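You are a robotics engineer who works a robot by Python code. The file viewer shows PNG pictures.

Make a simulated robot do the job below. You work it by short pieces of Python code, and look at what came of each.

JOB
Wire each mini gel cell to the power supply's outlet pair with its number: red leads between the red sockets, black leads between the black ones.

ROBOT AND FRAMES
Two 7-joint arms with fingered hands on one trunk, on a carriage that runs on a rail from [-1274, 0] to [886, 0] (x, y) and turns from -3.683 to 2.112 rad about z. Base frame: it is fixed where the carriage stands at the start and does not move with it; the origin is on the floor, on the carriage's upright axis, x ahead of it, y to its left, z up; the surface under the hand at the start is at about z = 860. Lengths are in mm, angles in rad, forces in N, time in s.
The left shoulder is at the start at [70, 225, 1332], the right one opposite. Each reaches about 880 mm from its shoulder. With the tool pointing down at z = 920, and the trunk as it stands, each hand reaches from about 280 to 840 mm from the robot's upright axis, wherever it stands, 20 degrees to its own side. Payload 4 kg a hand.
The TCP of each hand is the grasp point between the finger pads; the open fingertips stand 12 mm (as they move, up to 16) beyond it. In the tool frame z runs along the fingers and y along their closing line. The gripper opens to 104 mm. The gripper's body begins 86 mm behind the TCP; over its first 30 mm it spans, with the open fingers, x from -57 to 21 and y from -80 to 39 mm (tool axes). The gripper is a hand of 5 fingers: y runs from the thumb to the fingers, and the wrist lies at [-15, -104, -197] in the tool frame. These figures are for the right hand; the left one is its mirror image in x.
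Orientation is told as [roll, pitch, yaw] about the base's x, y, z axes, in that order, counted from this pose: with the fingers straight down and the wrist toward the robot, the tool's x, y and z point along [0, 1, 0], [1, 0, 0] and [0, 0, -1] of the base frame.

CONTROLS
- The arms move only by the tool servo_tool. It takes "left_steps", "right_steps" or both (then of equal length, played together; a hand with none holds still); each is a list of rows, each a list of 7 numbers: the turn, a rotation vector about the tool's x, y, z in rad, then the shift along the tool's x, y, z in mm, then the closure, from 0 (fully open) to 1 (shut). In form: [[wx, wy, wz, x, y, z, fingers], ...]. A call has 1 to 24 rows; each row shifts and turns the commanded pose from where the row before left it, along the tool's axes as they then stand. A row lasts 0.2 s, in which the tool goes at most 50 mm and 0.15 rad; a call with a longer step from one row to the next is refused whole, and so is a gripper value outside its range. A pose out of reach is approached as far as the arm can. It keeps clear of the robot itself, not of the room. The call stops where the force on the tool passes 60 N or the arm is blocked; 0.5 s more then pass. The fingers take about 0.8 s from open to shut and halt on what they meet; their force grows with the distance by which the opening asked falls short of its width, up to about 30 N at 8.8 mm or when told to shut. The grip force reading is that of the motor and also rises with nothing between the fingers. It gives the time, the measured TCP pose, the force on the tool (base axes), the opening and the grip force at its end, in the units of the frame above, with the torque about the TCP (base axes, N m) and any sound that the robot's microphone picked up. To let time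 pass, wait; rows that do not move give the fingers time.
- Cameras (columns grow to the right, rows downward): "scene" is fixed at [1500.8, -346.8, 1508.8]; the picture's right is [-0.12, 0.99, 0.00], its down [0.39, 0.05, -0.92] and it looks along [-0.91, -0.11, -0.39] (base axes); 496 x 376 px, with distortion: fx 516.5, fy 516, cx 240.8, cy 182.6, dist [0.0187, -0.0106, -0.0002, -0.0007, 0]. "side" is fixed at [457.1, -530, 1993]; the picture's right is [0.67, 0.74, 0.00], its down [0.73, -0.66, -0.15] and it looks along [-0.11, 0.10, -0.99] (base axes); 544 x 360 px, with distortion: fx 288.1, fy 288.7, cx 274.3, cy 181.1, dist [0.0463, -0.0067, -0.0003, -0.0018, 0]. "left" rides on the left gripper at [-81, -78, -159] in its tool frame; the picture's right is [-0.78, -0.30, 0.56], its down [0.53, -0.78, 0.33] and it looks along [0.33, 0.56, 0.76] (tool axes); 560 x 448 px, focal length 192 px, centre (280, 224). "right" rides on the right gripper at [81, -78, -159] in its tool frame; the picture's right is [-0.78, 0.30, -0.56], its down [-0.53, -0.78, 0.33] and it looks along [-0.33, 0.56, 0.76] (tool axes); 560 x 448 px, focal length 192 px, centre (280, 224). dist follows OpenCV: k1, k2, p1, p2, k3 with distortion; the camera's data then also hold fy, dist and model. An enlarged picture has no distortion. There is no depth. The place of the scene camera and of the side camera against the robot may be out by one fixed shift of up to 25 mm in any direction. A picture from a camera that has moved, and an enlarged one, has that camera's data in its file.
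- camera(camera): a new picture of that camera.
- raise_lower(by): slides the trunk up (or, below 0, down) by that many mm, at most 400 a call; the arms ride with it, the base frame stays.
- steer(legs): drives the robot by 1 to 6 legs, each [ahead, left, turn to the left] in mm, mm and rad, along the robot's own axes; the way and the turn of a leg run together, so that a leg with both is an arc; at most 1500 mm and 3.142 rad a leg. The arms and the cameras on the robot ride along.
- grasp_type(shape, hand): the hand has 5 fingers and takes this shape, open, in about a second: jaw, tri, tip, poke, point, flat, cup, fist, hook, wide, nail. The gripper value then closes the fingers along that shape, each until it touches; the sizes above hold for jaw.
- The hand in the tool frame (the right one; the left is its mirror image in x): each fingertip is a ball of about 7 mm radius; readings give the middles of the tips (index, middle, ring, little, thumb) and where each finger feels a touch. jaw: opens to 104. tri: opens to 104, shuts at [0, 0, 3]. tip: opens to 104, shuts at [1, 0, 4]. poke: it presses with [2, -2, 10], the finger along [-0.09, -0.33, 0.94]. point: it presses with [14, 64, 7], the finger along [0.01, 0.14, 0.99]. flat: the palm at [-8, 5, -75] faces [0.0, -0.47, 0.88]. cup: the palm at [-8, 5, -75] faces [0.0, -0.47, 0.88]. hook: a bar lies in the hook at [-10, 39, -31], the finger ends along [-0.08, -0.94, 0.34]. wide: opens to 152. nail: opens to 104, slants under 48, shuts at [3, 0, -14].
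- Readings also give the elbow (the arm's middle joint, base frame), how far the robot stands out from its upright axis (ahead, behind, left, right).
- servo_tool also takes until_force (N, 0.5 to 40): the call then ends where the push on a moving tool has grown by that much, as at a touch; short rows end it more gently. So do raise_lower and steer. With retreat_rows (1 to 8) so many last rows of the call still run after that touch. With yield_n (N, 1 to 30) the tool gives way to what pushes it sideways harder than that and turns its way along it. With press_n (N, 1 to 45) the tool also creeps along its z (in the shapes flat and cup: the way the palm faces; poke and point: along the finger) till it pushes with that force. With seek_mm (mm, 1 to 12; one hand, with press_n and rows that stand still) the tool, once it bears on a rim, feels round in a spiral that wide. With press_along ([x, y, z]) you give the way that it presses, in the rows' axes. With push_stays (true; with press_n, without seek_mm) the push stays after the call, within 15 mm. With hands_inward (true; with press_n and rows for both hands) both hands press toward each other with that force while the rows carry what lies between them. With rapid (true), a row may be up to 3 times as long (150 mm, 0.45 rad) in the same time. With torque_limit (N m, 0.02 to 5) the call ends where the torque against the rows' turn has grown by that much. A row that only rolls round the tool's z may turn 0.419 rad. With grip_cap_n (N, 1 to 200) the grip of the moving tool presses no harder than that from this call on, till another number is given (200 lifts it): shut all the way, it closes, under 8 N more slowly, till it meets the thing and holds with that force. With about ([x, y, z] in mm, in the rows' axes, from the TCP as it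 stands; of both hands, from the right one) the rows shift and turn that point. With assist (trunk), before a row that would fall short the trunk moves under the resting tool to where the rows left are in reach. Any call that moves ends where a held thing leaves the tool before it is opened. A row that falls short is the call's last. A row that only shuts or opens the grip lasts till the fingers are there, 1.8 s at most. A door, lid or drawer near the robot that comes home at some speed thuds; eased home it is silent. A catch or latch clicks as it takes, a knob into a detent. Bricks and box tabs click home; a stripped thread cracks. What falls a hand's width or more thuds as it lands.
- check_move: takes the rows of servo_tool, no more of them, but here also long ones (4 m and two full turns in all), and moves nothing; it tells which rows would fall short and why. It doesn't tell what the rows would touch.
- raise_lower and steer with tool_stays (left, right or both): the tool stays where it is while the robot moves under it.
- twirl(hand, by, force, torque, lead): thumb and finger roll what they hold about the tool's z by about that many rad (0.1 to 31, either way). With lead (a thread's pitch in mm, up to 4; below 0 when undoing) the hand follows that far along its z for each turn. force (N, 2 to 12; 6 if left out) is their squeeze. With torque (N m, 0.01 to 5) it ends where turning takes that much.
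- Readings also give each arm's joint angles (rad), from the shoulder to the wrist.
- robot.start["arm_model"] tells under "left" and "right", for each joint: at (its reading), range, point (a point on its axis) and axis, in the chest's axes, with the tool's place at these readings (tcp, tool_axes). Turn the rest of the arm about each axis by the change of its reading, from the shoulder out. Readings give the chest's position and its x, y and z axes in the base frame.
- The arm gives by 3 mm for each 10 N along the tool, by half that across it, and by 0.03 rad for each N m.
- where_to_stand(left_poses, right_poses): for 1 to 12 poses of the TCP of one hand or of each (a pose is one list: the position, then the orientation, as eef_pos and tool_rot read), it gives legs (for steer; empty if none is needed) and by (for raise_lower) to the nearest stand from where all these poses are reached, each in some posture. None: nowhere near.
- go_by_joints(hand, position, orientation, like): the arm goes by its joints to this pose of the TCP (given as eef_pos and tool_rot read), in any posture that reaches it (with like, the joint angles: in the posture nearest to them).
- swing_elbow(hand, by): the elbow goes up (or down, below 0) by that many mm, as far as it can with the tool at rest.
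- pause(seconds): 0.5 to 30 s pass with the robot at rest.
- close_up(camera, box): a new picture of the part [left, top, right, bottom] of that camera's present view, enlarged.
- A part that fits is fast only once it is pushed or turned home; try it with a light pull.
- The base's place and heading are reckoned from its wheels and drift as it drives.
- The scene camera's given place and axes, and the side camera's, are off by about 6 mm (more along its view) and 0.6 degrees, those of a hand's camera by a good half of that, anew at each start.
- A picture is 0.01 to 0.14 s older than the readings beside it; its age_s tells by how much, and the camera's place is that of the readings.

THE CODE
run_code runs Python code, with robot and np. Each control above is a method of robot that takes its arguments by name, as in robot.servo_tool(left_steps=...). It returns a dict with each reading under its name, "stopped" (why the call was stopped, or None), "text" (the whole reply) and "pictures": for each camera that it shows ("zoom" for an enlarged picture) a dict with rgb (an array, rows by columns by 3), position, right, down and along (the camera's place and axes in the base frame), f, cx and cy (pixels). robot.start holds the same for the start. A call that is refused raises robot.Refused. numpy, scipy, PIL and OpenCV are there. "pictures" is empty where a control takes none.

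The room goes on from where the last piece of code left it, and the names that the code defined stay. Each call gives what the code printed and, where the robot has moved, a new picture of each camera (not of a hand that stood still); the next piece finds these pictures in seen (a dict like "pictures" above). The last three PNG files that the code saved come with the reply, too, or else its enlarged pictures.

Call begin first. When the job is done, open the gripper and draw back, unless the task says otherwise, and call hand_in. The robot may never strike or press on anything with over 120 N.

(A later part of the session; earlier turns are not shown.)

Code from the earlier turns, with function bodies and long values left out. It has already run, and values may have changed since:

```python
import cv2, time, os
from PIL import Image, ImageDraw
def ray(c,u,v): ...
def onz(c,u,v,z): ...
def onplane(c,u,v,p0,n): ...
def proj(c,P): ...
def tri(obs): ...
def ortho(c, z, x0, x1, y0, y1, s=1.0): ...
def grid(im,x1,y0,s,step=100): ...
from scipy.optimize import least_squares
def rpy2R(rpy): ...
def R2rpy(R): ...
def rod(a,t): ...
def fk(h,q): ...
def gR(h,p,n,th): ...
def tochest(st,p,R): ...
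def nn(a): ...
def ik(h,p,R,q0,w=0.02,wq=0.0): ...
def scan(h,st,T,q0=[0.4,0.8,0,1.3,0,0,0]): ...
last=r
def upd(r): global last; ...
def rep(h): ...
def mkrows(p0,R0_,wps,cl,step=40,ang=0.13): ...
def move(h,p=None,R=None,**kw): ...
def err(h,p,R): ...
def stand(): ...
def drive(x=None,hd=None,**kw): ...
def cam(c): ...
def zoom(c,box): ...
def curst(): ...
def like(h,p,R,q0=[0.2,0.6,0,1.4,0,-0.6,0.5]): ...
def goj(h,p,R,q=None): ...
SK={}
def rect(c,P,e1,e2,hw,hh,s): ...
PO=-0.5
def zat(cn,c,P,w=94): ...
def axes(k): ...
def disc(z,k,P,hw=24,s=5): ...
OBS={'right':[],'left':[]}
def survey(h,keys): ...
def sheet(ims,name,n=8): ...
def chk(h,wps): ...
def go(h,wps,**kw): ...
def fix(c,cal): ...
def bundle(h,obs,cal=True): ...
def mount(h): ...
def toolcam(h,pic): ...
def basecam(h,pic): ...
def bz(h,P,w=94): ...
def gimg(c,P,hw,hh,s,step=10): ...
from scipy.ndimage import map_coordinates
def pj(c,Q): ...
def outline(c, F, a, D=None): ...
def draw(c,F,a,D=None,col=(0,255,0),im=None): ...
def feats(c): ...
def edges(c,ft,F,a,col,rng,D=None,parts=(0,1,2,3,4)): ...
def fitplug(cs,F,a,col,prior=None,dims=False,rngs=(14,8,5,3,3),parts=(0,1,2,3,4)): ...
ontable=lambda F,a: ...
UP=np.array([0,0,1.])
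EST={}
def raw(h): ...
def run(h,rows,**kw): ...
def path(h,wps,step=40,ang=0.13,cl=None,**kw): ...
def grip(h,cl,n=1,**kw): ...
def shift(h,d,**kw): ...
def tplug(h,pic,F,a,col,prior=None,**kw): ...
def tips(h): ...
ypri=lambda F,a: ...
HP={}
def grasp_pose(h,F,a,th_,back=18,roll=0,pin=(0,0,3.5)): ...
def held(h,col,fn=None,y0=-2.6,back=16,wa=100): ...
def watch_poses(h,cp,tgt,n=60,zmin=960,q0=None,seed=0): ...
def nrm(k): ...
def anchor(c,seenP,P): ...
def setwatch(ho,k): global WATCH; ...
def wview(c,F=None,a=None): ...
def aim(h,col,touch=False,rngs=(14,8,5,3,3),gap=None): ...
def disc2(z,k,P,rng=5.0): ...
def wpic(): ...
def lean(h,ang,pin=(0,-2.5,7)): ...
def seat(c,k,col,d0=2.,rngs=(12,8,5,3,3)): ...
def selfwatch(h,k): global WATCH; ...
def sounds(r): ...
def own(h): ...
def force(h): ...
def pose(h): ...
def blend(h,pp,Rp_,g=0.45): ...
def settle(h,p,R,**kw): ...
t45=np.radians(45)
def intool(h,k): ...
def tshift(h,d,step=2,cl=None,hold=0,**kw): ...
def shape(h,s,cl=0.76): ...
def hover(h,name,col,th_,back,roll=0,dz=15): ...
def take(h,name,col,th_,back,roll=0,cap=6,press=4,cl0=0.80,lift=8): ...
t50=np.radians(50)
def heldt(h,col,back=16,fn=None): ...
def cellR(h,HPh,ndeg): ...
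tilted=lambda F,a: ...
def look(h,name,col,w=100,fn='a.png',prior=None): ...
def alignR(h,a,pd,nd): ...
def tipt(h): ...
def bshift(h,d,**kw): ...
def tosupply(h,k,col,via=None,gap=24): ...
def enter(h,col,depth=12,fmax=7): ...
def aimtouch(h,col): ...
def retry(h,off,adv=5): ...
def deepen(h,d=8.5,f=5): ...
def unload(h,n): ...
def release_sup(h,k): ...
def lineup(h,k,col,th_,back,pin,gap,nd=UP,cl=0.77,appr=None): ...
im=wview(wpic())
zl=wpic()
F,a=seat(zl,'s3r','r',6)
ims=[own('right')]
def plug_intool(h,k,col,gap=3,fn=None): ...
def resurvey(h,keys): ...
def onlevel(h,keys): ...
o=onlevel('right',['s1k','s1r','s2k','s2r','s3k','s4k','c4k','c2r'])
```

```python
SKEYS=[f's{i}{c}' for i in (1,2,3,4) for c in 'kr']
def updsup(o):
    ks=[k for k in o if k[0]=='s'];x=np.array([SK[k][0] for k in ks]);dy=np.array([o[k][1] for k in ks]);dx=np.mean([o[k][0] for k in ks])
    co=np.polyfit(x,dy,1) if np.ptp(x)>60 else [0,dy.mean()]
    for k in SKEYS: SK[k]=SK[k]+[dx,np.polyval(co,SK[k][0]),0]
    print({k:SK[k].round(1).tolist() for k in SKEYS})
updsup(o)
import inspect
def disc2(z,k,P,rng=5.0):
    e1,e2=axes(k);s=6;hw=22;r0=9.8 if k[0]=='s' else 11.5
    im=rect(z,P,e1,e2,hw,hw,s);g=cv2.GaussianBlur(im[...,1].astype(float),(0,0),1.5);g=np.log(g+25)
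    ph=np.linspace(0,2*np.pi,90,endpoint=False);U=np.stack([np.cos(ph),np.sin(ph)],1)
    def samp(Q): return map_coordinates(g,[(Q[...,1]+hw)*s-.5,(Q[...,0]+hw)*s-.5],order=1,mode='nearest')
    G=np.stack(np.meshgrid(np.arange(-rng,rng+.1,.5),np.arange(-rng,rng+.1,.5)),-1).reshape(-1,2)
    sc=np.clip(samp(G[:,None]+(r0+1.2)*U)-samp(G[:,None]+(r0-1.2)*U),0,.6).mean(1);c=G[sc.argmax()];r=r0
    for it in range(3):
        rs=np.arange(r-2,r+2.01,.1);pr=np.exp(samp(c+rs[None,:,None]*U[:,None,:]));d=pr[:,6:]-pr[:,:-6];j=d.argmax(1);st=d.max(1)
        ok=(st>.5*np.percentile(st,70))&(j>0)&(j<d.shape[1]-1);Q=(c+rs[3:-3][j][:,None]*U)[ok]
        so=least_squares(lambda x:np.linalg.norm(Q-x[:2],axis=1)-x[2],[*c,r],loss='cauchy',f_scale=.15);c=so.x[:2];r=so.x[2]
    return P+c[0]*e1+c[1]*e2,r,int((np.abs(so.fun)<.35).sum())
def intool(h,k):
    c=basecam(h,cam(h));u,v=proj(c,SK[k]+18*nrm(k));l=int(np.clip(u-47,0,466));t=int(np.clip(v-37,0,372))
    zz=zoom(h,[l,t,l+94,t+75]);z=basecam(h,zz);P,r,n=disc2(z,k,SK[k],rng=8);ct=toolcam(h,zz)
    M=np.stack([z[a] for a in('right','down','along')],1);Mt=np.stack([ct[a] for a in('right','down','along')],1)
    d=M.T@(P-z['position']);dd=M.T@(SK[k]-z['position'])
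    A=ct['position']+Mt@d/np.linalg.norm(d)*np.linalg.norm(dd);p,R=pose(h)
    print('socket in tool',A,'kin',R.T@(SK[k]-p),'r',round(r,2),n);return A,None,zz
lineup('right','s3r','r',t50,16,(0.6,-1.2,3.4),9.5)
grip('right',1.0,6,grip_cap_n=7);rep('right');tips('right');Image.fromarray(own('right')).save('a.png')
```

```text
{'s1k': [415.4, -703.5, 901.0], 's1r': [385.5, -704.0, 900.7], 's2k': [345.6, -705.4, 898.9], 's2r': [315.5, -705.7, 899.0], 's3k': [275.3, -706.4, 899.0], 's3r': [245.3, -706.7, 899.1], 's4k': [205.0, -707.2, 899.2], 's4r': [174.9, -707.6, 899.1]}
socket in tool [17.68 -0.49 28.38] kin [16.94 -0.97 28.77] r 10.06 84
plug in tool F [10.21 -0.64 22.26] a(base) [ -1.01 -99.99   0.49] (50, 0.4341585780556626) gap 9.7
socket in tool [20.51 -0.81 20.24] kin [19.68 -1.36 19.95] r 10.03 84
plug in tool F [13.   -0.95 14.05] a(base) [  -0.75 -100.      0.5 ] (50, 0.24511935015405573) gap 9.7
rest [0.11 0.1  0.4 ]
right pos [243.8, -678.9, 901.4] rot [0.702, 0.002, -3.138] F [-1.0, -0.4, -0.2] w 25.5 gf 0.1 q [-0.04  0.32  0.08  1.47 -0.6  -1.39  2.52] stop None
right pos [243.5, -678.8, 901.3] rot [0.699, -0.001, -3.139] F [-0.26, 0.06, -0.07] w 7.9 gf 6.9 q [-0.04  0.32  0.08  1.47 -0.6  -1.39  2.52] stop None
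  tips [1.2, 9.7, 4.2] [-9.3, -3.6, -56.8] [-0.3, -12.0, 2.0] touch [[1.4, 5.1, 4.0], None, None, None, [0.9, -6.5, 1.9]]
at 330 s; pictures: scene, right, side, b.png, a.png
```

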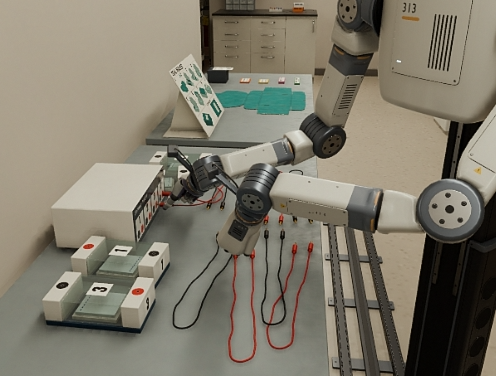

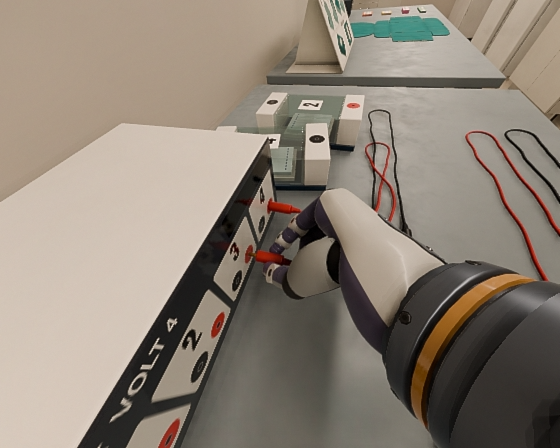

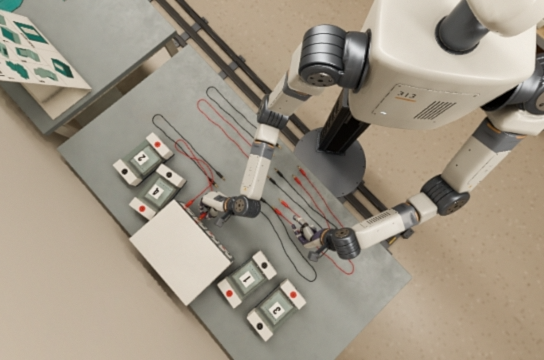

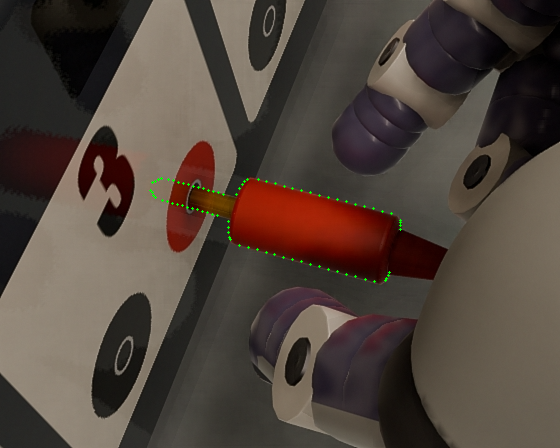

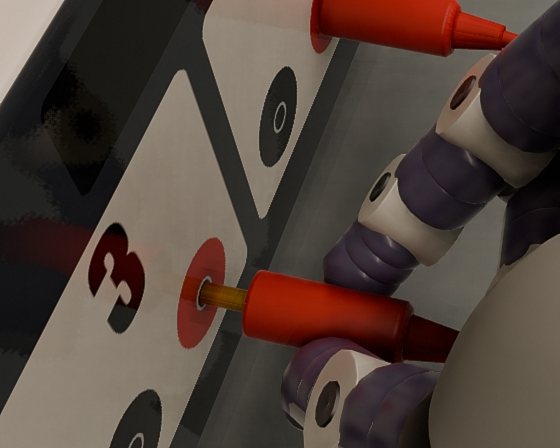

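```python
def heldt(h,col,back=16,fn=None,y0=-1.0):
    Ft,at=HP[h];zd=zoom(h,[215,205,309,280] if h=='right' else [251,205,345,280]);a0=at.copy()
    pri=lambda F,a:[((F-a*back)[1]-y0)*12,a[1]*25,(a-a0)[0]*15,(a-a0)[2]*15]
    (Ft,at,_,q),c=tplug(h,zd,Ft,at,col,prior=pri,rngs=(25,14,8,5,3,3),parts=(0,1,2,3,4));HP[h]=(Ft,at)
    print('held F',Ft,'a',at*100,'mid',Ft-back*at,'tip',Ft+18*at,q);im=draw(c,Ft,at)
    if fn: Image.fromarray(im).save(fn)
    return im
grip('right',1.0,3,grip_cap_n=12);rep('right');tips('right')
r=bshift('right',[0,6,0],step=1,until_force=8);rep('right');tips('right');ims=[own('right')]
if not r['stopped']:
    r=bshift('right',[0,16,0],step=2,until_force=8);rep('right');tips('right');ims.append(heldt('right','r'))
    upd(robot.pause(seconds=3));rep('right');tips('right');ims.append(heldt('right','r'))
sheet([i[100:448,50:510] for i in ims],'a.png',3)
```

```text
right pos [243.5, -678.8, 901.4] rot [0.702, 0.0, -3.139] F [-0.56, 0.12, 0.13] w 7.3 gf 12.0 q [-0.04  0.32  0.08  1.47 -0.6  -1.39  2.52] stop None
  tips [1.9, 9.1, 4.5] [-9.8, -1.4, -58.8] [0.3, -11.2, 2.7] touch [[0.8, 5.4, 4.0], None, None, None, [0.5, -5.8, 1.7]]
right pos [243.1, -673.8, 901.1] rot [0.7, 0.002, -3.136] F [-1.3, -0.9, 0.6] w 7.1 gf 11.8 q [-0.05  0.31  0.08  1.49 -0.61 -1.39  2.52] stop None
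  tips [1.9, 9.1, 4.5] [-9.8, -1.4, -58.8] [0.6, -10.9, 3.1] touch [[0.7, 5.6, 4.5], None, None, None, [0.8, -6.1, 1.4]]
right pos [242.7, -655.5, 900.3] rot [0.7, 0.0, -3.136] F [0.5, -0.5, -0.9] w 7.1 gf 12.1 q [-0.1   0.29  0.09  1.54 -0.62 -1.41  2.52] stop None
  tips [1.9, 9.1, 4.5] [-9.8, -1.4, -58.8] [0.6, -10.9, 3.1] touch [[0.9, 6.6, 4.1], None, None, None, [1.3, -6.6, 3.1]]
held F [14.71 -1.76 10.82] a [79.23 -6.29 60.68] mid [ 2.03 -0.76  1.11] tip [28.97 -2.89 21.75] (69, 0.3961758336251646)
right pos [242.8, -655.8, 900.4] rot [0.7, 0.0, -3.136] F [-0.21, -0.18, 0.02] w 6.6 gf 11.9 q [-0.1   0.29  0.09  1.54 -0.62 -1.41  2.52] stop None
  tips [0.8, 9.3, 3.9] [-9.0, -2.6, -59.0] [0.6, -10.9, 3.1] touch [[1.3, 5.1, 3.9], None, None, None, [0.4, -5.9, 2.9]]
held F [14.1  -1.4  11.72] a [79.07 -3.58 61.12] mid [ 1.45 -0.83  1.94] tip [28.33 -2.05 22.72] (68, 0.38194321678217835)
at 338 s; pictures: scene, right, side, a.png
```

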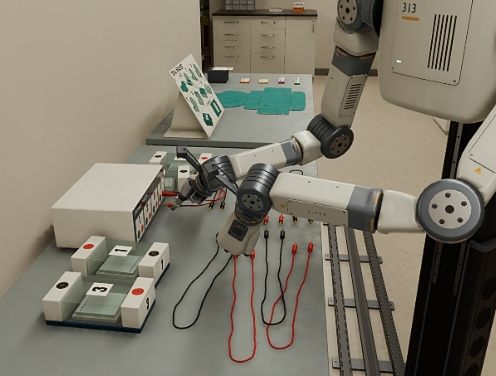

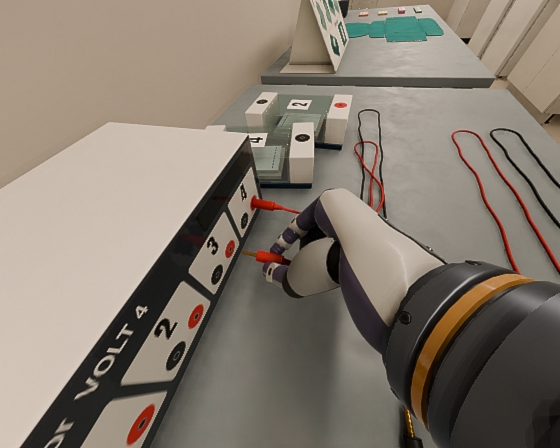

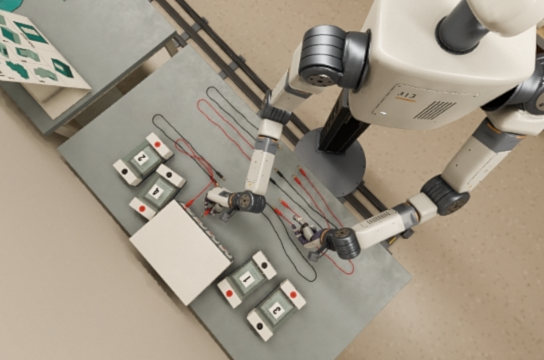

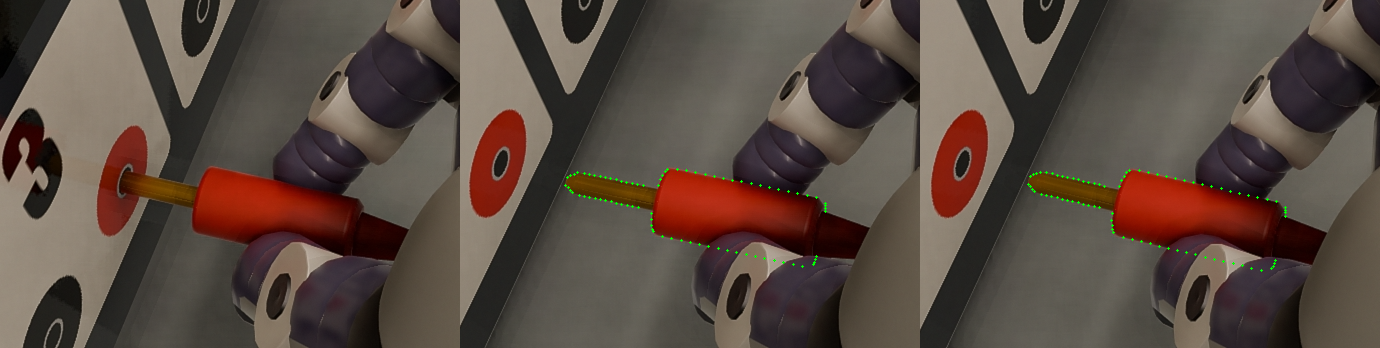

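```python
HP['right']=(HP['right'][0],(HP['right'][1]+np.array([.766,0,.643]))/2)
aE=HP['right'][1]/np.linalg.norm(HP['right'][1])
Ra=alignR('right',aE,[1,0,0],UP);Rb=alignR('right',aE,-UP,nn(10));Rc4=alignR('right',aE,-UP,nn(92))
go('right',[([243,-635,915],None),([240,-600,915],Ra)],step=12,ang=0.09);rep('right');tips('right');im1=heldt('right','r')
pc=SK['c4r']+[0,0,25]-Rc4@tipt('right')
wps=[([215,-610,950],Ra),([170,-640,985],Rb),([120,-690,1005],alignR('right',aE,-UP,nn(70))),(pc+[0,20,20],Rc4),(pc,Rc4)]
print(chk('right',wps+[(pc-[0,0,45],Rc4)])['text'])
go('right',wps[:2],step=10,ang=0.07);rep('right');tips('right');im2=heldt('right','r')
sheet([im1,im2],'a.png',2)
```

```text
right pos [241.6, -599.1, 912.7] rot [0.678, 0.004, -1.596] F [0.4, -0.1, -1.0] w 5.7 gf 12.2 q [-0.73  0.99  0.05  1.59 -0.29  0.01  2.22] stop None
  tips [1.3, 8.1, 4.4] [-9.0, -2.6, -59.0] [-0.5, -12.1, 3.3] touch [[0.8, 5.1, 4.1], None, None, None, [-0.1, -6.1, 3.1]]
held F [13.61 -1.61 12.4 ] a [78.58 -4.24 61.71] mid [ 1.04 -0.93  2.53] tip [27.75 -2.37 23.51] (68, 0.3956672979048008)
right hand would fall short: row 11 (row 11: the arm is stretched; short by 15.0 mm and 0.0 rad; the last pose is in reach with the trunk moved by -150.0 mm; with assist the robot looks for a place from which the rows are in reach)
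right fingertips at the last pose, as now bent (base frame): [[88.0, -829.0, 933.0], [73.0, -786.0, 980.0], [71.0, -792.0, 996.0], [71.0, -795.0, 1009.0], [67.0, -829.0, 934.0]]
right pos [169.6, -640.7, 986.2] rot [-0.895, -0.017, -1.402] F [-0.4, 0.9, 0.0] w 5.8 gf 11.6 q [-0.19  0.99 -0.33  1.83 -0.2  -1.55  0.79] stop None
  tips [1.3, 8.1, 4.4] [-9.0, -2.6, -59.0] [0.6, -11.9, 3.5] touch [[1.3, 4.8, 4.3], None, None, None, [1.1, -5.8, 3.1]]
held F [14.   -1.39 12.59] a [80.98 -2.8  58.6 ] mid [ 1.05 -0.94  3.22] tip [28.58 -1.89 23.14] (68, 0.377503482591639)
at 350 s; pictures: scene, right, side, a.png
```

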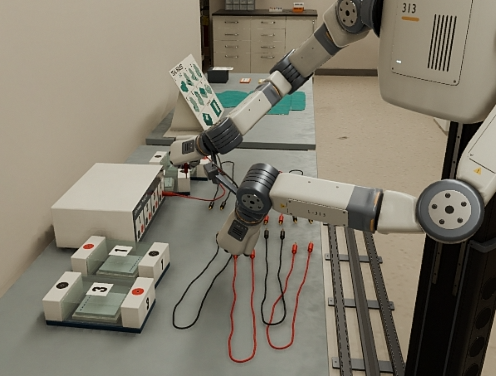

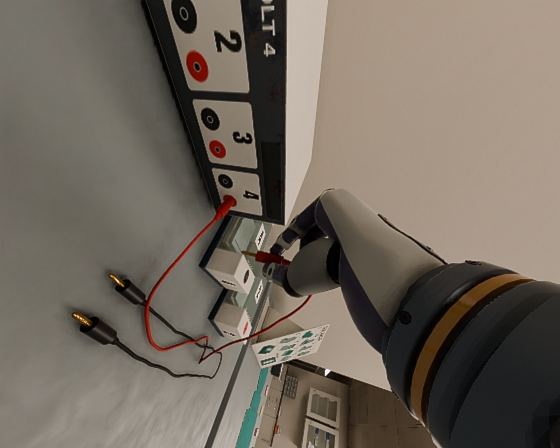

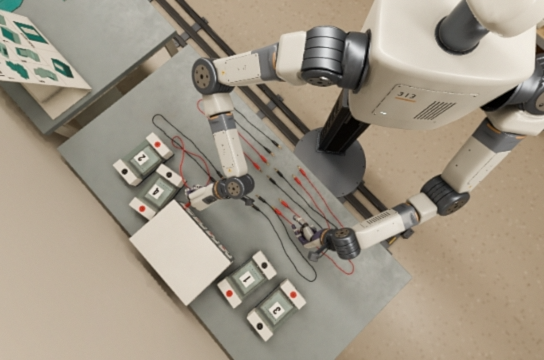

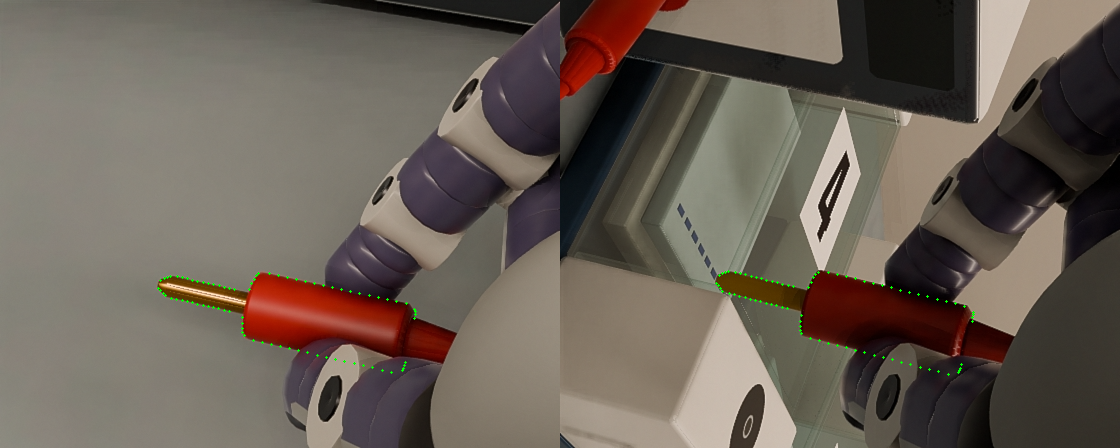

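```python
upd(robot.raise_lower(by=-70,tool_stays='both'));rep('right');rep('left');print(last['chest position'],last['right_elbow']);EST.clear()
print(chk('right',wps[2:]+[(pc-[0,0,48],Rc4)])['text'])
go('right',wps[2:],step=10,ang=0.07);rep('right');tips('right');im2=heldt('right','r',fn='a.png');print(last['right_elbow'])
```

```text
right pos [167.1, -639.2, 987.3] rot [-0.895, -0.017, -1.402] F [-0.4, 0.9, 0.1] w 5.8 gf 11.8 q [-0.24  1.13 -0.23  2.   -0.05 -1.66  0.76] stop None
left pos [495.3, -455.1, 966.4] rot [-0.731, 0.896, -0.884] F [0.6, 0.2, 0.3] w 29.6 gf 0.1 q [ 0.67  0.   -1.04  1.42  0.93 -1.31  1.58] stop None
[395.8, -0.3, 1348.5] [14.9, -374.6, 1202.4]
every row is in reach
right fingertips at the last pose, as now bent (base frame): [[91.0, -830.0, 928.0], [76.0, -787.0, 975.0], [74.0, -793.0, 991.0], [74.0, -796.0, 1004.0], [70.0, -830.0, 929.0]]
right pos [80.9, -827.5, 980.0] rot [-0.896, -0.021, 0.035] F [-0.4, 0.1, -0.3] w 6.4 gf 11.8 q [-0.12  1.05  0.35  0.83  2.14 -0.94 -2.55] stop None
  tips [1.3, 8.1, 4.4] [-9.0, -2.6, -59.0] [0.6, -11.9, 3.5] touch [[0.9, 4.9, 4.3], None, None, None, [-0.4, -7.6, 2.8]]
held F [13.76 -1.64 13.38] a [79.99 -4.44 59.84] mid [ 0.96 -0.93  3.8 ] tip [28.16 -2.44 24.15] (68, 0.3971089536233411)
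[34.0, -379.5, 1184.6]
at 360 s; pictures: scene, right, side, a.png
```

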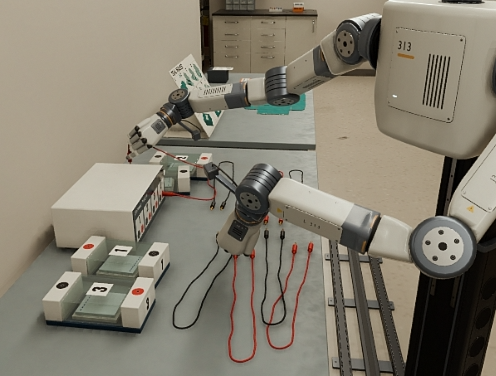

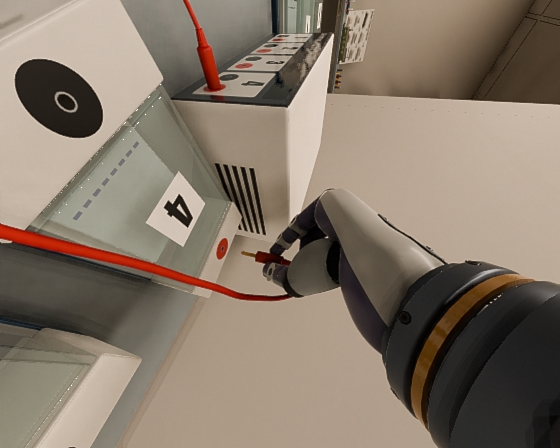

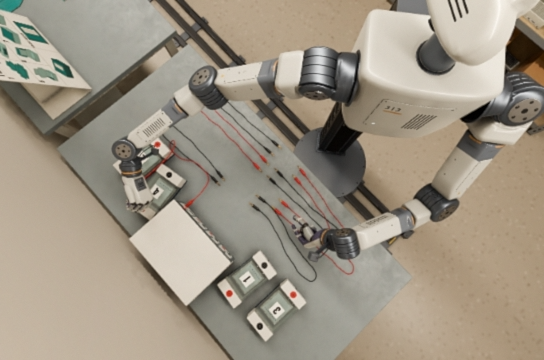

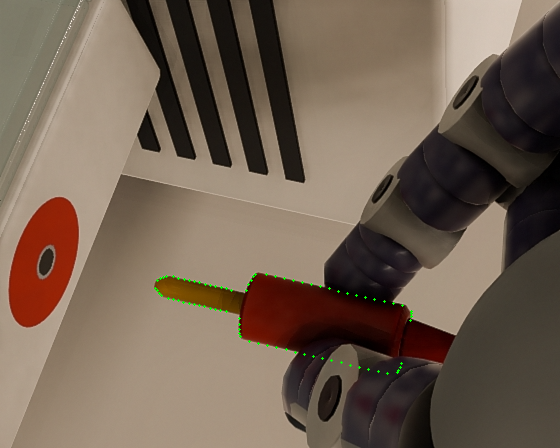

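```python
def aimself(h,k,col,touch=False,back=16,y0=-1.0,parts=None):
    n=nrm(k);p,R=pose(h);nt=R.T@n;box=[200,205,294,280] if h=='right' else [266,205,360,280]
    zz=zoom(h,box);z=basecam(h,zz);P,r,cnt=disc2(z,k,SK[k],rng=9);ct=toolcam(h,zz)
    M=np.stack([z[a] for a in('right','down','along')],1);Mt=np.stack([ct[a] for a in('right','down','along')],1)
    d=Mt@M.T@(P-z['position']);d/=np.linalg.norm(d);A=ct['position']+d*np.linalg.norm(SK[k]-z['position'])
    Ft,at=HP[h];a0=at.copy();ls=Ft-ct['position'];ls/=np.linalg.norm(ls)
    pri=lambda F,a:[((F-a*back)[1]-y0)*12,a[1]*25,(a-a0)@ls*150]
    Ft,at,_,q=fitplug([ct],Ft,at,col,prior=pri,rngs=(20,12,8,5,3,3),parts=parts or ((0,1,2,3) if touch else (0,1,2,3,4)));HP[h]=(Ft,at);T=Ft+18*at
    if touch: A=ct['position']+d*((T-.2*nt-ct['position'])@nt)/(d@nt)
    off=R@(T-A);print('tip-socket',off,'kin',p+R@T-SK[k],'a',R@at*100,q,'disc',round(r,2),cnt)
    im=draw(ct,Ft,at);u,v=pj(ct,A)+PO;cv2.drawMarker(im,(int(round(u)),int(round(v))),(0,255,255),cv2.MARKER_CROSS,7,1)
    return off,(im[130:400,40:440] if h=='right' else im[130:400,120:520])
def entercell(h,k,col):
    n=UP;ims=[];lat=lambda o:o-n*(o@n)
    off,im=aimself(h,k,col);ims.append(im)
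    bshift(h,-lat(off)*.9+n*(6-off@n),step=4,hold=1)
    off,im=aimself(h,k,col);ims.append(im)
    if np.linalg.norm(lat(off))>0.8:
        bshift(h,-lat(off)*.9,hold=1);off,im=aimself(h,k,col);ims.append(im)
    g=off@n;p0=pose(h)[0]
    r=bshift(h,-n*(g+5),step=1,until_force=2.2);rep(h);print('went in about',round(-(raw(h)[0]-p0)@n-g,1))
    off,im=aimself(h,k,col,touch=True);ims.append(im);sheet(ims,'a.png',2);Image.fromarray(cv2.resize(own2(h),None,fx=1,fy=1)).save('b.png');return r,off-n*(off@n)
def own2(h): return zoom(h,[200,205,294,280] if h=='right' else [266,205,360,280])['rgb']
r,off=entercell('right','c4r','r')
```

```text
tip-socket [ 0.7   0.23 21.92] kin [ 1.31 -0.45 24.12] a [ -2.55   3.37 -99.91] (68, 0.38474646870636336) disc 12.24 90
tip-socket [ 1.04 -0.76  5.36] kin [ 1.19 -0.98  7.19] a [ -2.43   3.11 -99.92] (68, 0.34147403886965805) disc 12.19 90
tip-socket [ 0.02 -0.09  5.8 ] kin [ 0.47 -0.34  8.  ] a [ -2.14   2.74 -99.94] (68, 0.36524985336164384) disc 12.26 90
right pos [79.4, -826.4, 953.2] rot [-0.896, -0.021, 0.035] F [-0.7, 0.4, 1.6] w 6.4 gf 12.1 q [-0.03  1.01  0.32  0.73  2.12 -0.97 -2.62] stop None
went in about 5.2
tip-socket [-5.38 11.22  0.2 ] kin [ 0.58  0.12 -2.52] a [ -1.49   2.95 -99.95] (55, 0.359751406392063) disc 12.35 85
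at 364 s; pictures: scene, right, side, a.png, b.png
```

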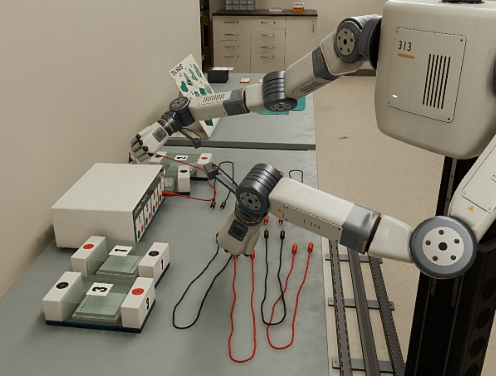

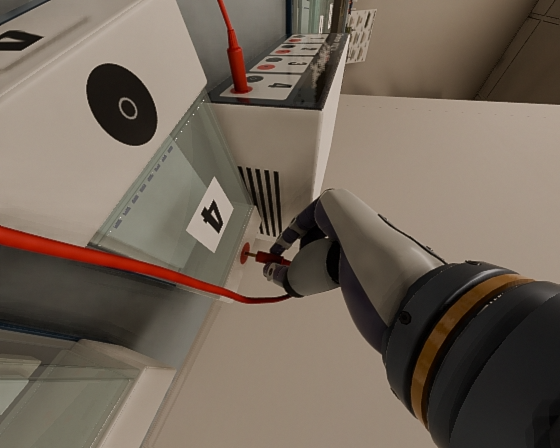

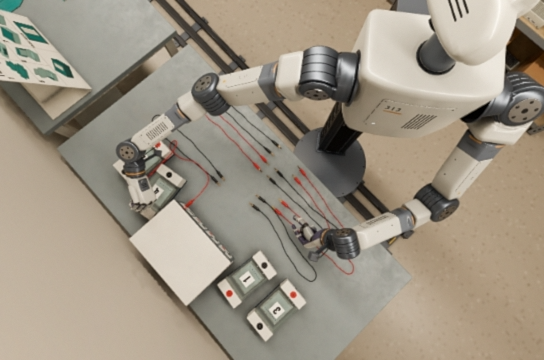

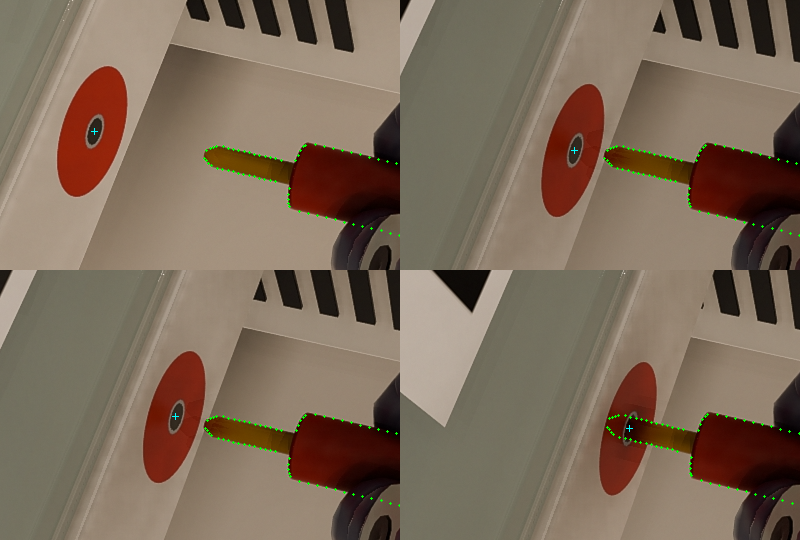

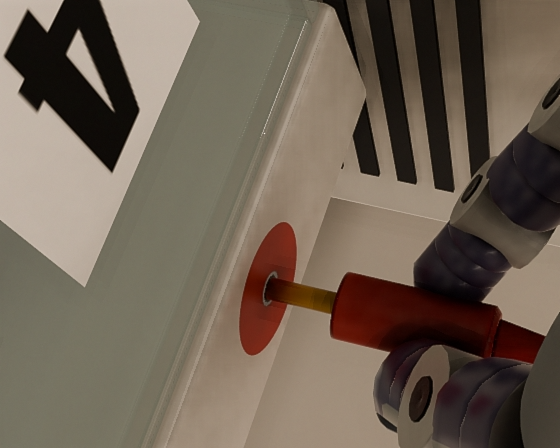

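```python
def toboot(h,k,col,gap):
    n=nrm(k);unload(h,n);grip(h,0.83,3);sx=1 if h=='right' else -1
    bshift(h,n*19,step=4,hold=1)
    for i in range(2):
        F,a=plug_intool(h,k,col,gap,'b.png');d=F-36*a-np.array([1.0*sx,-1,2.5]);print('to boot',d)
        if np.linalg.norm(d)<0.8:break
        tshift(h,d,step=2,hold=1)
    rep(h)
def snap(h,k,fmax=25,nmax=12,cap=8):
    n=nrm(k);grip(h,1.0,5,grip_cap_n=cap);rep(h);tips(h);ims=[own2(h)];R_=pose(h)[1];ok=False
    for i in range(nmax):
        f=force(h)@n;st=4.0 if f<11 else 1.5
        r=tshift(h,R_.T@(-n*st),step=1.4,hold=2);s=sounds(r);print('  F',force(h),'pos',last[h+'_eef_pos'],last.get(h+'_touch'),s)
        if s: ok=True;break
        if r['stopped'] or force(h)@n>fmax:break
    ims.append(own2(h));sheet([i[130:430,40:520] for i in ims],'a.png',2);print('SNAP' if ok else 'NO SNAP');return ok
def letgo(h,k,out=30):
    n=nrm(k);f=force(h)@n
    if f>3: bshift(h,n*min(f*.5,12),step=2.5,hold=1)
    grip(h,0.83,3);bshift(h,n*6,step=3);rep(h)
r=bshift('right',[0,0,-10],step=1,until_force=4.5);grip('right',1.0,2);rep('right');tips('right')
toboot('right','c4r','r',5)
```

```text
right pos [80.3, -825.9, 951.0] rot [-0.896, -0.021, 0.035] F [-0.52, 1.12, 2.97] w 6.8 gf 12.1 q [-0.02  1.01  0.31  0.72  2.11 -0.97 -2.63] stop None
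  tips [1.3, 8.1, 4.4] [-8.9, -1.9, -59.3] [-0.9, -11.5, 3.6] touch [[1.3, 5.1, 4.2], None, None, None, [-0.9, -7.1, 2.8]]
socket in tool [38.14 -3.54 32.67] kin [39.42 -4.25 33.62] r 12.24 85
plug in tool F [35.35 -3.79 30.5 ] a(base) [  3.42   0.33 -99.94] (26, 0.16297122678459944) gap 3.5
to boot [ 6.19 -3.27  5.57]
socket in tool [31.8   0.08 26.6 ] kin [33.08 -0.79 27.28] r 12.22 85
plug in tool F [29.27 -0.14 24.65] a(base) [  3.49   0.39 -99.94] (26, 0.34349225496531777) gap 3.2
to boot [ 0.1   0.35 -0.26]
right pos [77.3, -828.0, 961.2] rot [-0.896, -0.021, 0.035] F [-0.3, -0.3, -0.2] w 19.8 gf 0.1 q [-0.05  1.02  0.34  0.75  2.1  -0.97 -2.6 ] stop None
at 372 s; pictures: scene, right, side, b.png
```

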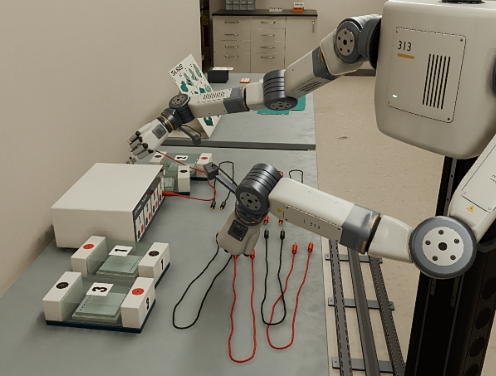

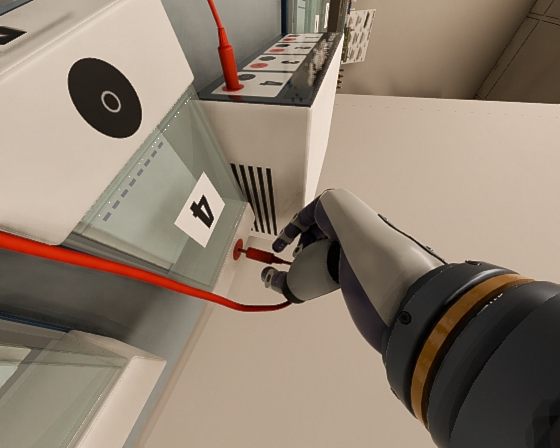

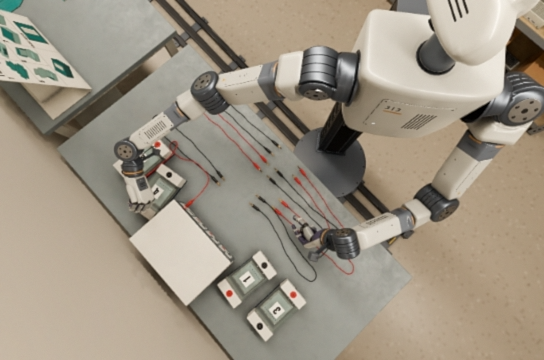

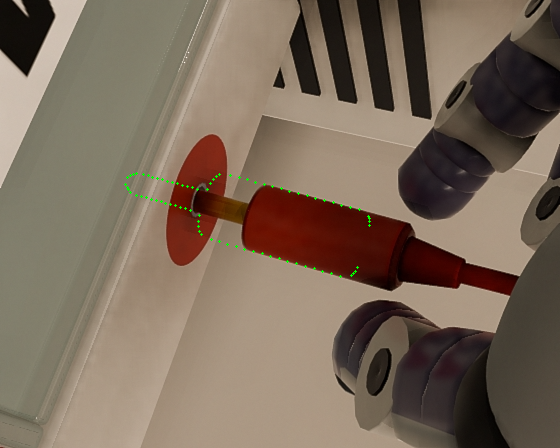

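```python
def plug_intool(h,k,col,gap=3,fn=None):
    p,R=pose(h);n=nrm(k);A,B,zz=intool(h,k);a0=R.T@-n;best=None
    def pri(F,a):
        X=F+a*(((A-F)@a0)/(a@a0));return np.r_[(X-A)*10,(a-a0)*200]
    for g in (1,4,7,10,13):
        (F,a,_,q),c=tplug(h,zz,A-a0*g,a0,col,prior=pri,rngs=(12,8,5,3,3),parts=(0,2,3))
        sc=q[0]-5*q[1]
        if np.isfinite(sc) and (best is None or sc>best[0]):best=(sc,F,a,q)
    _,F,a,q=best
    print('plug in tool F',F,'a(base)',R@a*100,q,'gap',round((A-F)@a0,1))
    if fn: Image.fromarray(draw(c,F,a)).save(fn)
    return F,a
def toboot(h,k,col,up=19):
    n=nrm(k);sx=1 if h=='right' else -1
    if up: unload(h,n);grip(h,0.83,3);bshift(h,n*up,step=4,hold=1)
    for i in range(3):
        F,a=plug_intool(h,k,col,0,'b.png');d=F-36*a-np.array([1.0*sx,-1,2.5]);print('to boot',d)
        if np.linalg.norm(d)<0.9:break
        tshift(h,d,step=2,hold=1)
    rep(h);return np.linalg.norm(d)<2
if toboot('right','c4r','r',0): ok=snap('right','c4r')
```

```text
socket in tool [31.8   0.08 26.6 ] kin [33.08 -0.79 27.28] r 12.22 85
plug in tool F [22.63 -0.23 19.44] a(base) [  3.49   0.49 -99.94] (50, 0.45558755351496316) gap 11.6
to boot [-6.55  0.26 -5.45]
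socket in tool [37.55 -0.35 31.72] kin [39.62 -0.86 33.07] r 12.28 85
plug in tool F [28.44 -0.82 24.55] a(base) [  4.7    0.34 -99.89] (50, 0.27385331421339565) gap 11.6
to boot [-0.7  -0.76 -0.39]
socket in tool [38.28  0.09 31.94] kin [40.02 -0.5  33.14] r 12.18 85
plug in tool F [29.2  -0.37 24.8 ] a(base) [  4.74   0.38 -99.89] (50, 0.2639998173713761) gap 11.5
to boot [ 0.06 -0.32 -0.12]
right pos [77.5, -827.2, 970.5] rot [-0.896, -0.021, 0.035] F [-0.4, 0.0, -0.6] w 17.0 gf 0.1 q [-0.08  1.03  0.36  0.78  2.1  -0.96 -2.57] stop None
right pos [76.3, -827.3, 972.2] rot [-0.896, -0.021, 0.035] F [-0.06, 0.16, 1.08] w 0.0 gf 7.2 q [-0.08  1.03  0.36  0.79  2.1  -0.96 -2.57] stop None
  tips [1.8, 5.8, 5.9] [-7.5, -4.1, -55.2] [0.4, -6.4, 4.1] touch None
  F [0.29 0.09 1.89] pos [76.5, -826.4, 967.4] None []
  F [ 0.16 -0.15  4.47] pos [78.6, -827.0, 966.2] [[8.1, 6.3, 9.0], None, None, None, None] []
  F [-0.36  0.24  7.34] pos [77.5, -825.9, 964.0] [[7.3, 6.6, 7.9], None, None, None, None] []
  F [0.02 0.26 8.69] pos [77.9, -826.1, 962.0] [[6.1, 4.0, 7.6], None, None, None, None] []
  F [-0.11  1.18 12.41] pos [77.9, -826.3, 960.2] [[5.5, 5.6, 6.4], None, None, None, None] []
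  F [-0.04  1.11  9.9 ] pos [77.3, -828.2, 957.2] [[6.3, 4.5, 6.5], None, None, None, None] ['heard: snap']
SNAP
at 382 s; pictures: scene, right, side, b.png, a.png
```

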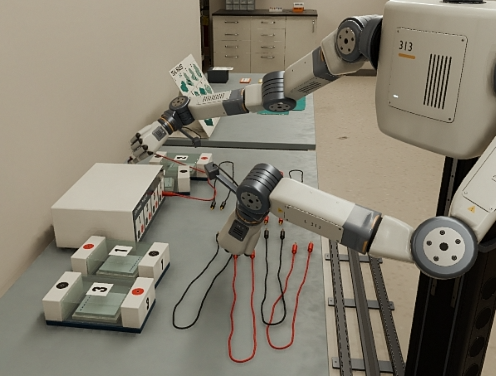

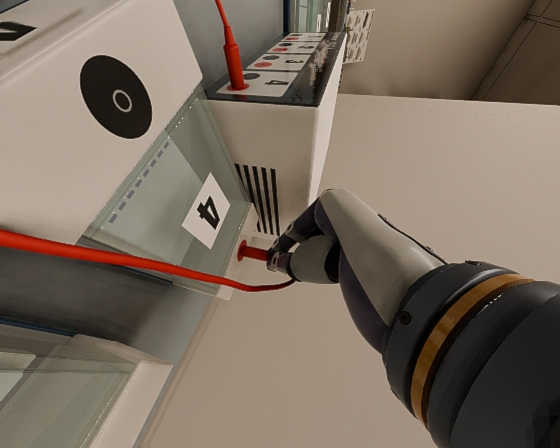

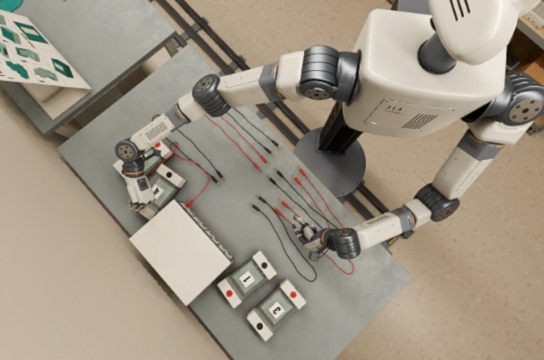

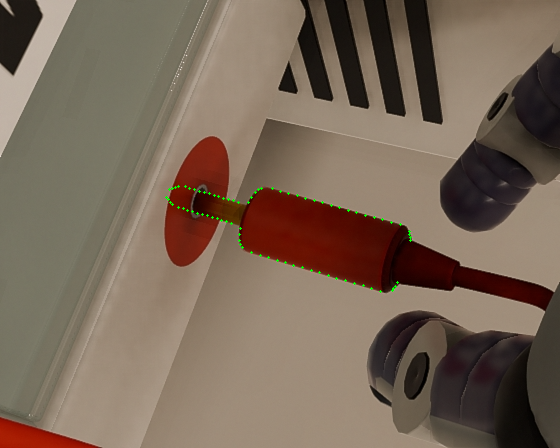

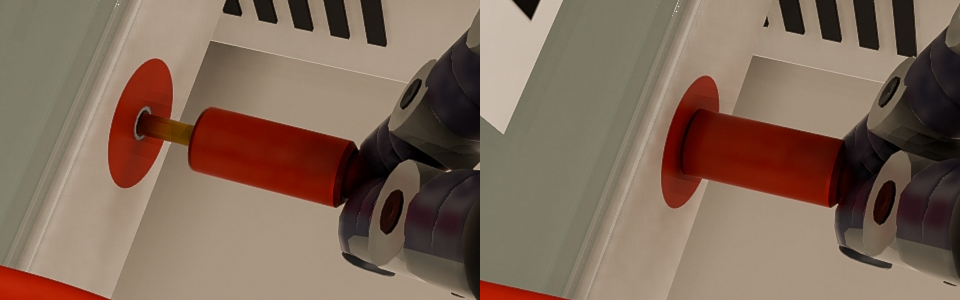

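```python
letgo('right','c4r')
bshift('right',[0,30,10],step=6);rep('right');Image.fromarray(own2('right')).save('a.png')
go('right',[([85,-760,1030],None),([130,-680,1060],gR('right',-UP,nn(30),t50)),([150,-650,1040],gR('right',[1,0,0],UP,np.radians(60)))],step=20,ang=0.1);rep('right')
def topview(x0=-250,x1=450,y0=-900,y1=-260,fn='b.png',s=1.4):
    c=cam('side');P=[proj(c,[x,y+SOFF[1],860]) for x in(x0,x1) for y in(y0,y1)];P=np.array(P)
    l,t=np.clip(P.min(0),0,None);r_,b=np.minimum(P.max(0),[544,360]);z=zoom('side',[l,t,r_,b]);z['position']=z['position']-SOFF
    grid(ortho(z,865,x0,x1,y0,y1,s),x1,y0,s).save(fn)
SOFF=np.array([0,-19.,-8])
topview()
```

```text
right pos [75.8, -826.0, 963.3] rot [-0.889, -0.013, 0.037] F [-0.2, 0.5, -5.9] w 9.3 gf 0.8 q [-0.07  1.02  0.36  0.77  2.08 -0.97 -2.58] stop None
right pos [77.3, -798.0, 974.7] rot [-0.892, -0.014, 0.034] F [1.4, -2.4, -3.4] w 9.3 gf 1.3 q [-0.32  1.    0.51  1.    2.09 -0.9  -2.49] stop None
right pos [151.7, -649.3, 1039.0] rot [0.526, -0.001, -1.571] F [-0.1, -0.1, 0.3] w 18.1 gf 0.1 q [-0.03  0.41  1.15  1.8   0.87 -1.61  0.01] stop None
at 397 s; pictures: scene, right, side, a.png, b.png
```

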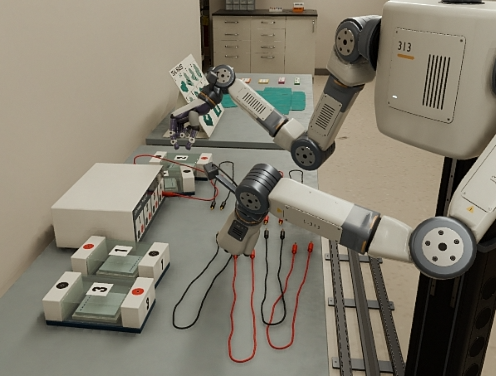

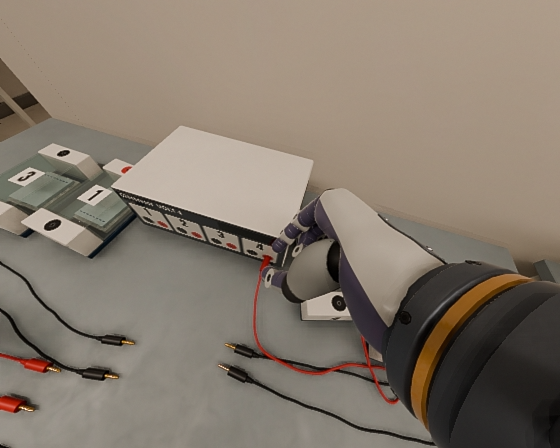

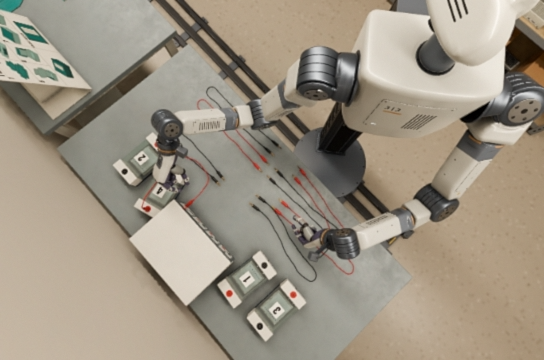

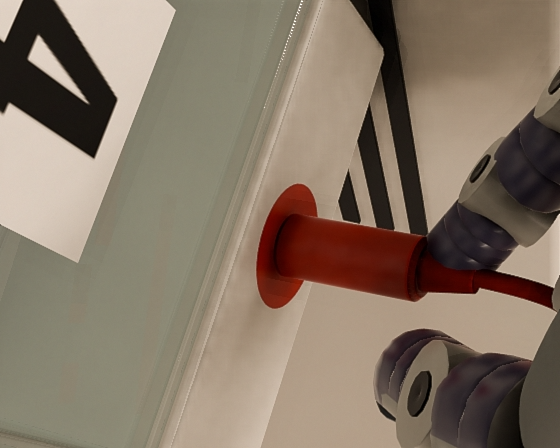

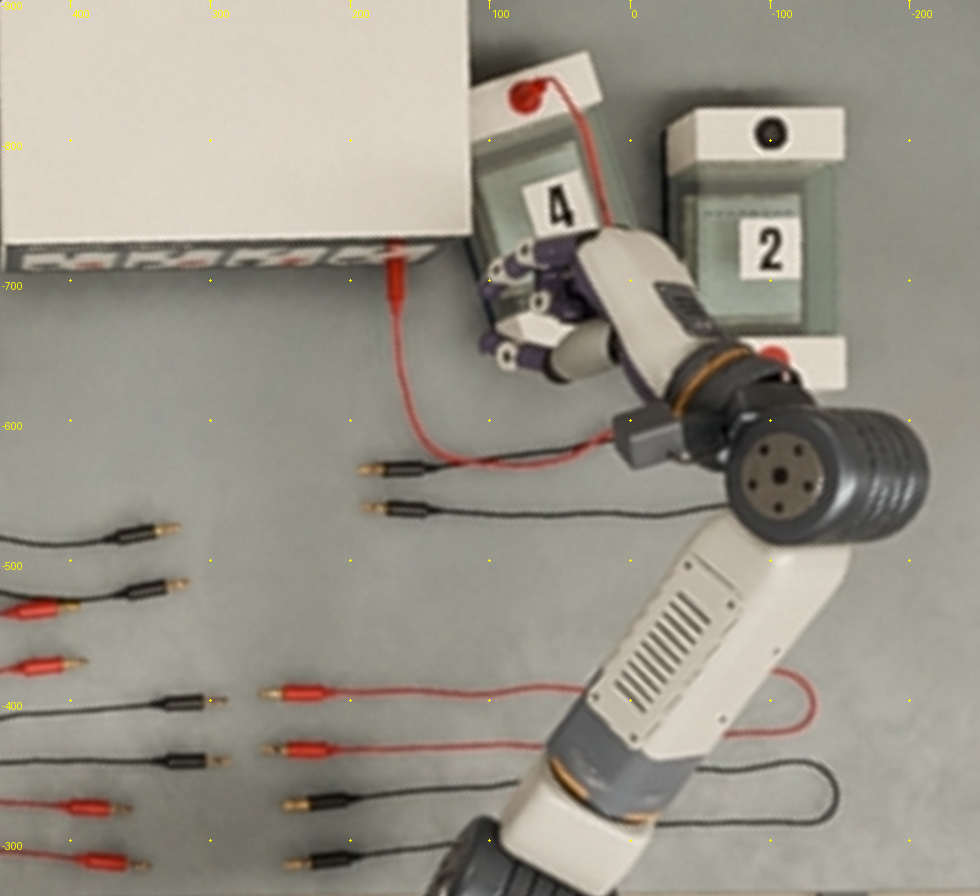

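```python
go('right',[([30,-640,1040],gR('right',nn(-10),UP,np.radians(50)))],step=25);rep('right')
o=onlevel('right',['c4k','c2r','c2k','s4k','s3r','s3k'])
z=bz('right',SK['c4r']+[0,0,15],94);P,r_,n_=disc2(z,'c4r',SK['c4r'],rng=9);print(P-SK['c4r'],r_,n_)
Image.fromarray(z['rgb']).save('a.png')
z=bz('right',[20,-600,870],250);Image.fromarray(z['rgb']).save('b.png')
```

```text
right pos [28.8, -640.3, 1041.3] rot [0.692, 0.0, -1.745] F [0.6, -0.9, -0.5] w 18.1 gf 0.1 q [-0.07  0.5   1.45  1.54  1.   -1.61 -0.08] stop None
['s4k:9.7', 's3r:9.7', 's3k:9.7']
s4k [ 0.23 -0.8   0.  ]
s3r [ 0.4  -0.96  0.  ]
s3k [ 0.49 -0.93  0.  ]
[9.97 8.84 0.  ] 11.456680684565299 15
at 398 s; pictures: scene, right, side, a.png, b.png
```

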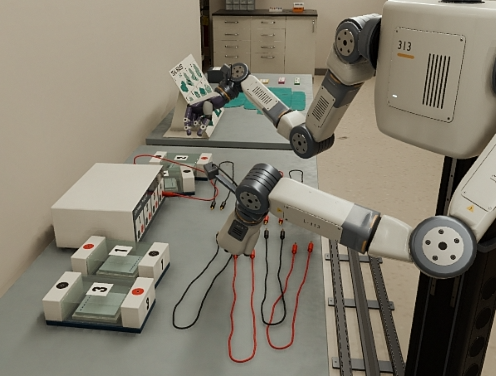

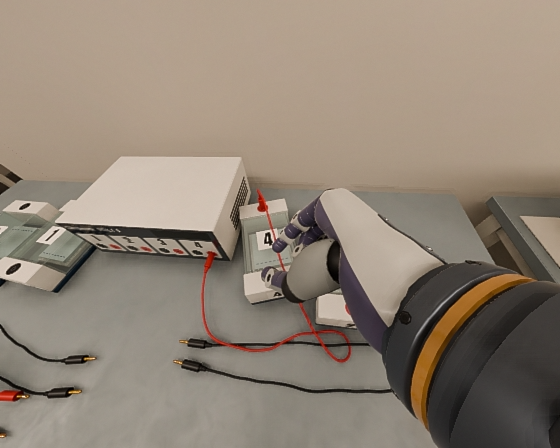

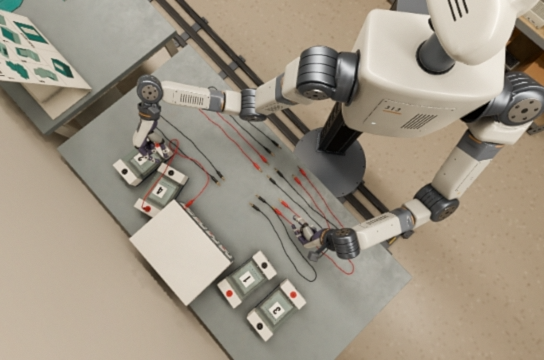

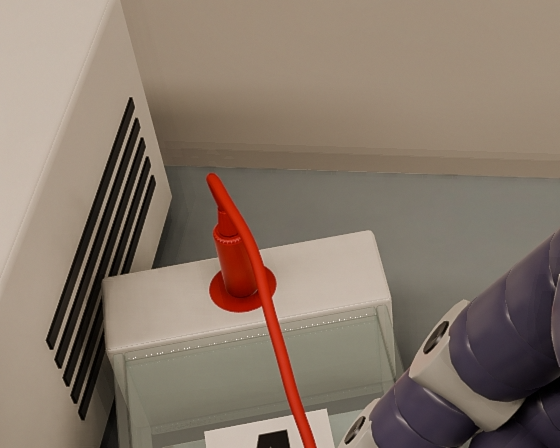

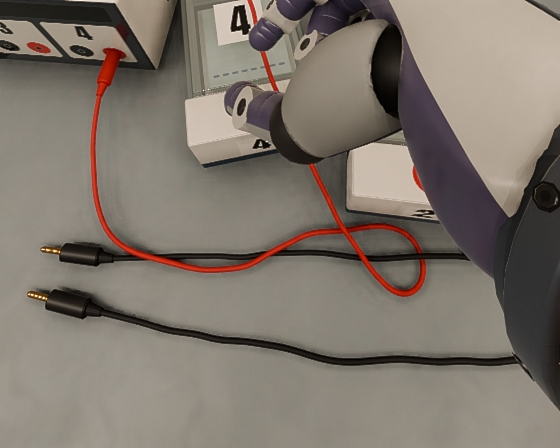

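```python
print('c4r now',onz(z if False else bz('right',SK['c4r']+[0,0,15],94),243,285,SK['c4r'][2]),'was',SK['c4r'])
go('right',[([-40,-700,1040],gR('right',nn(0),UP,np.radians(55)))],step=25);rep('right')
z=bz('right',[30,-740,919],250);gimg(z,[30,-740,919.3],130,130,3,20).save('a.png')
```

```text
c4r now [  91.63 -814.35  919.06] was [  77.62 -827.99  919.06]
right pos [-40.1, -699.9, 1040.8] rot [0.616, 0.003, -1.574] F [-0.1, 0.2, 0.7] w 18.1 gf 0.1 q [-0.06  0.87  1.37  0.94  1.05 -1.57 -0.41] stop None
at 400 s; pictures: scene, right, side, a.png
```

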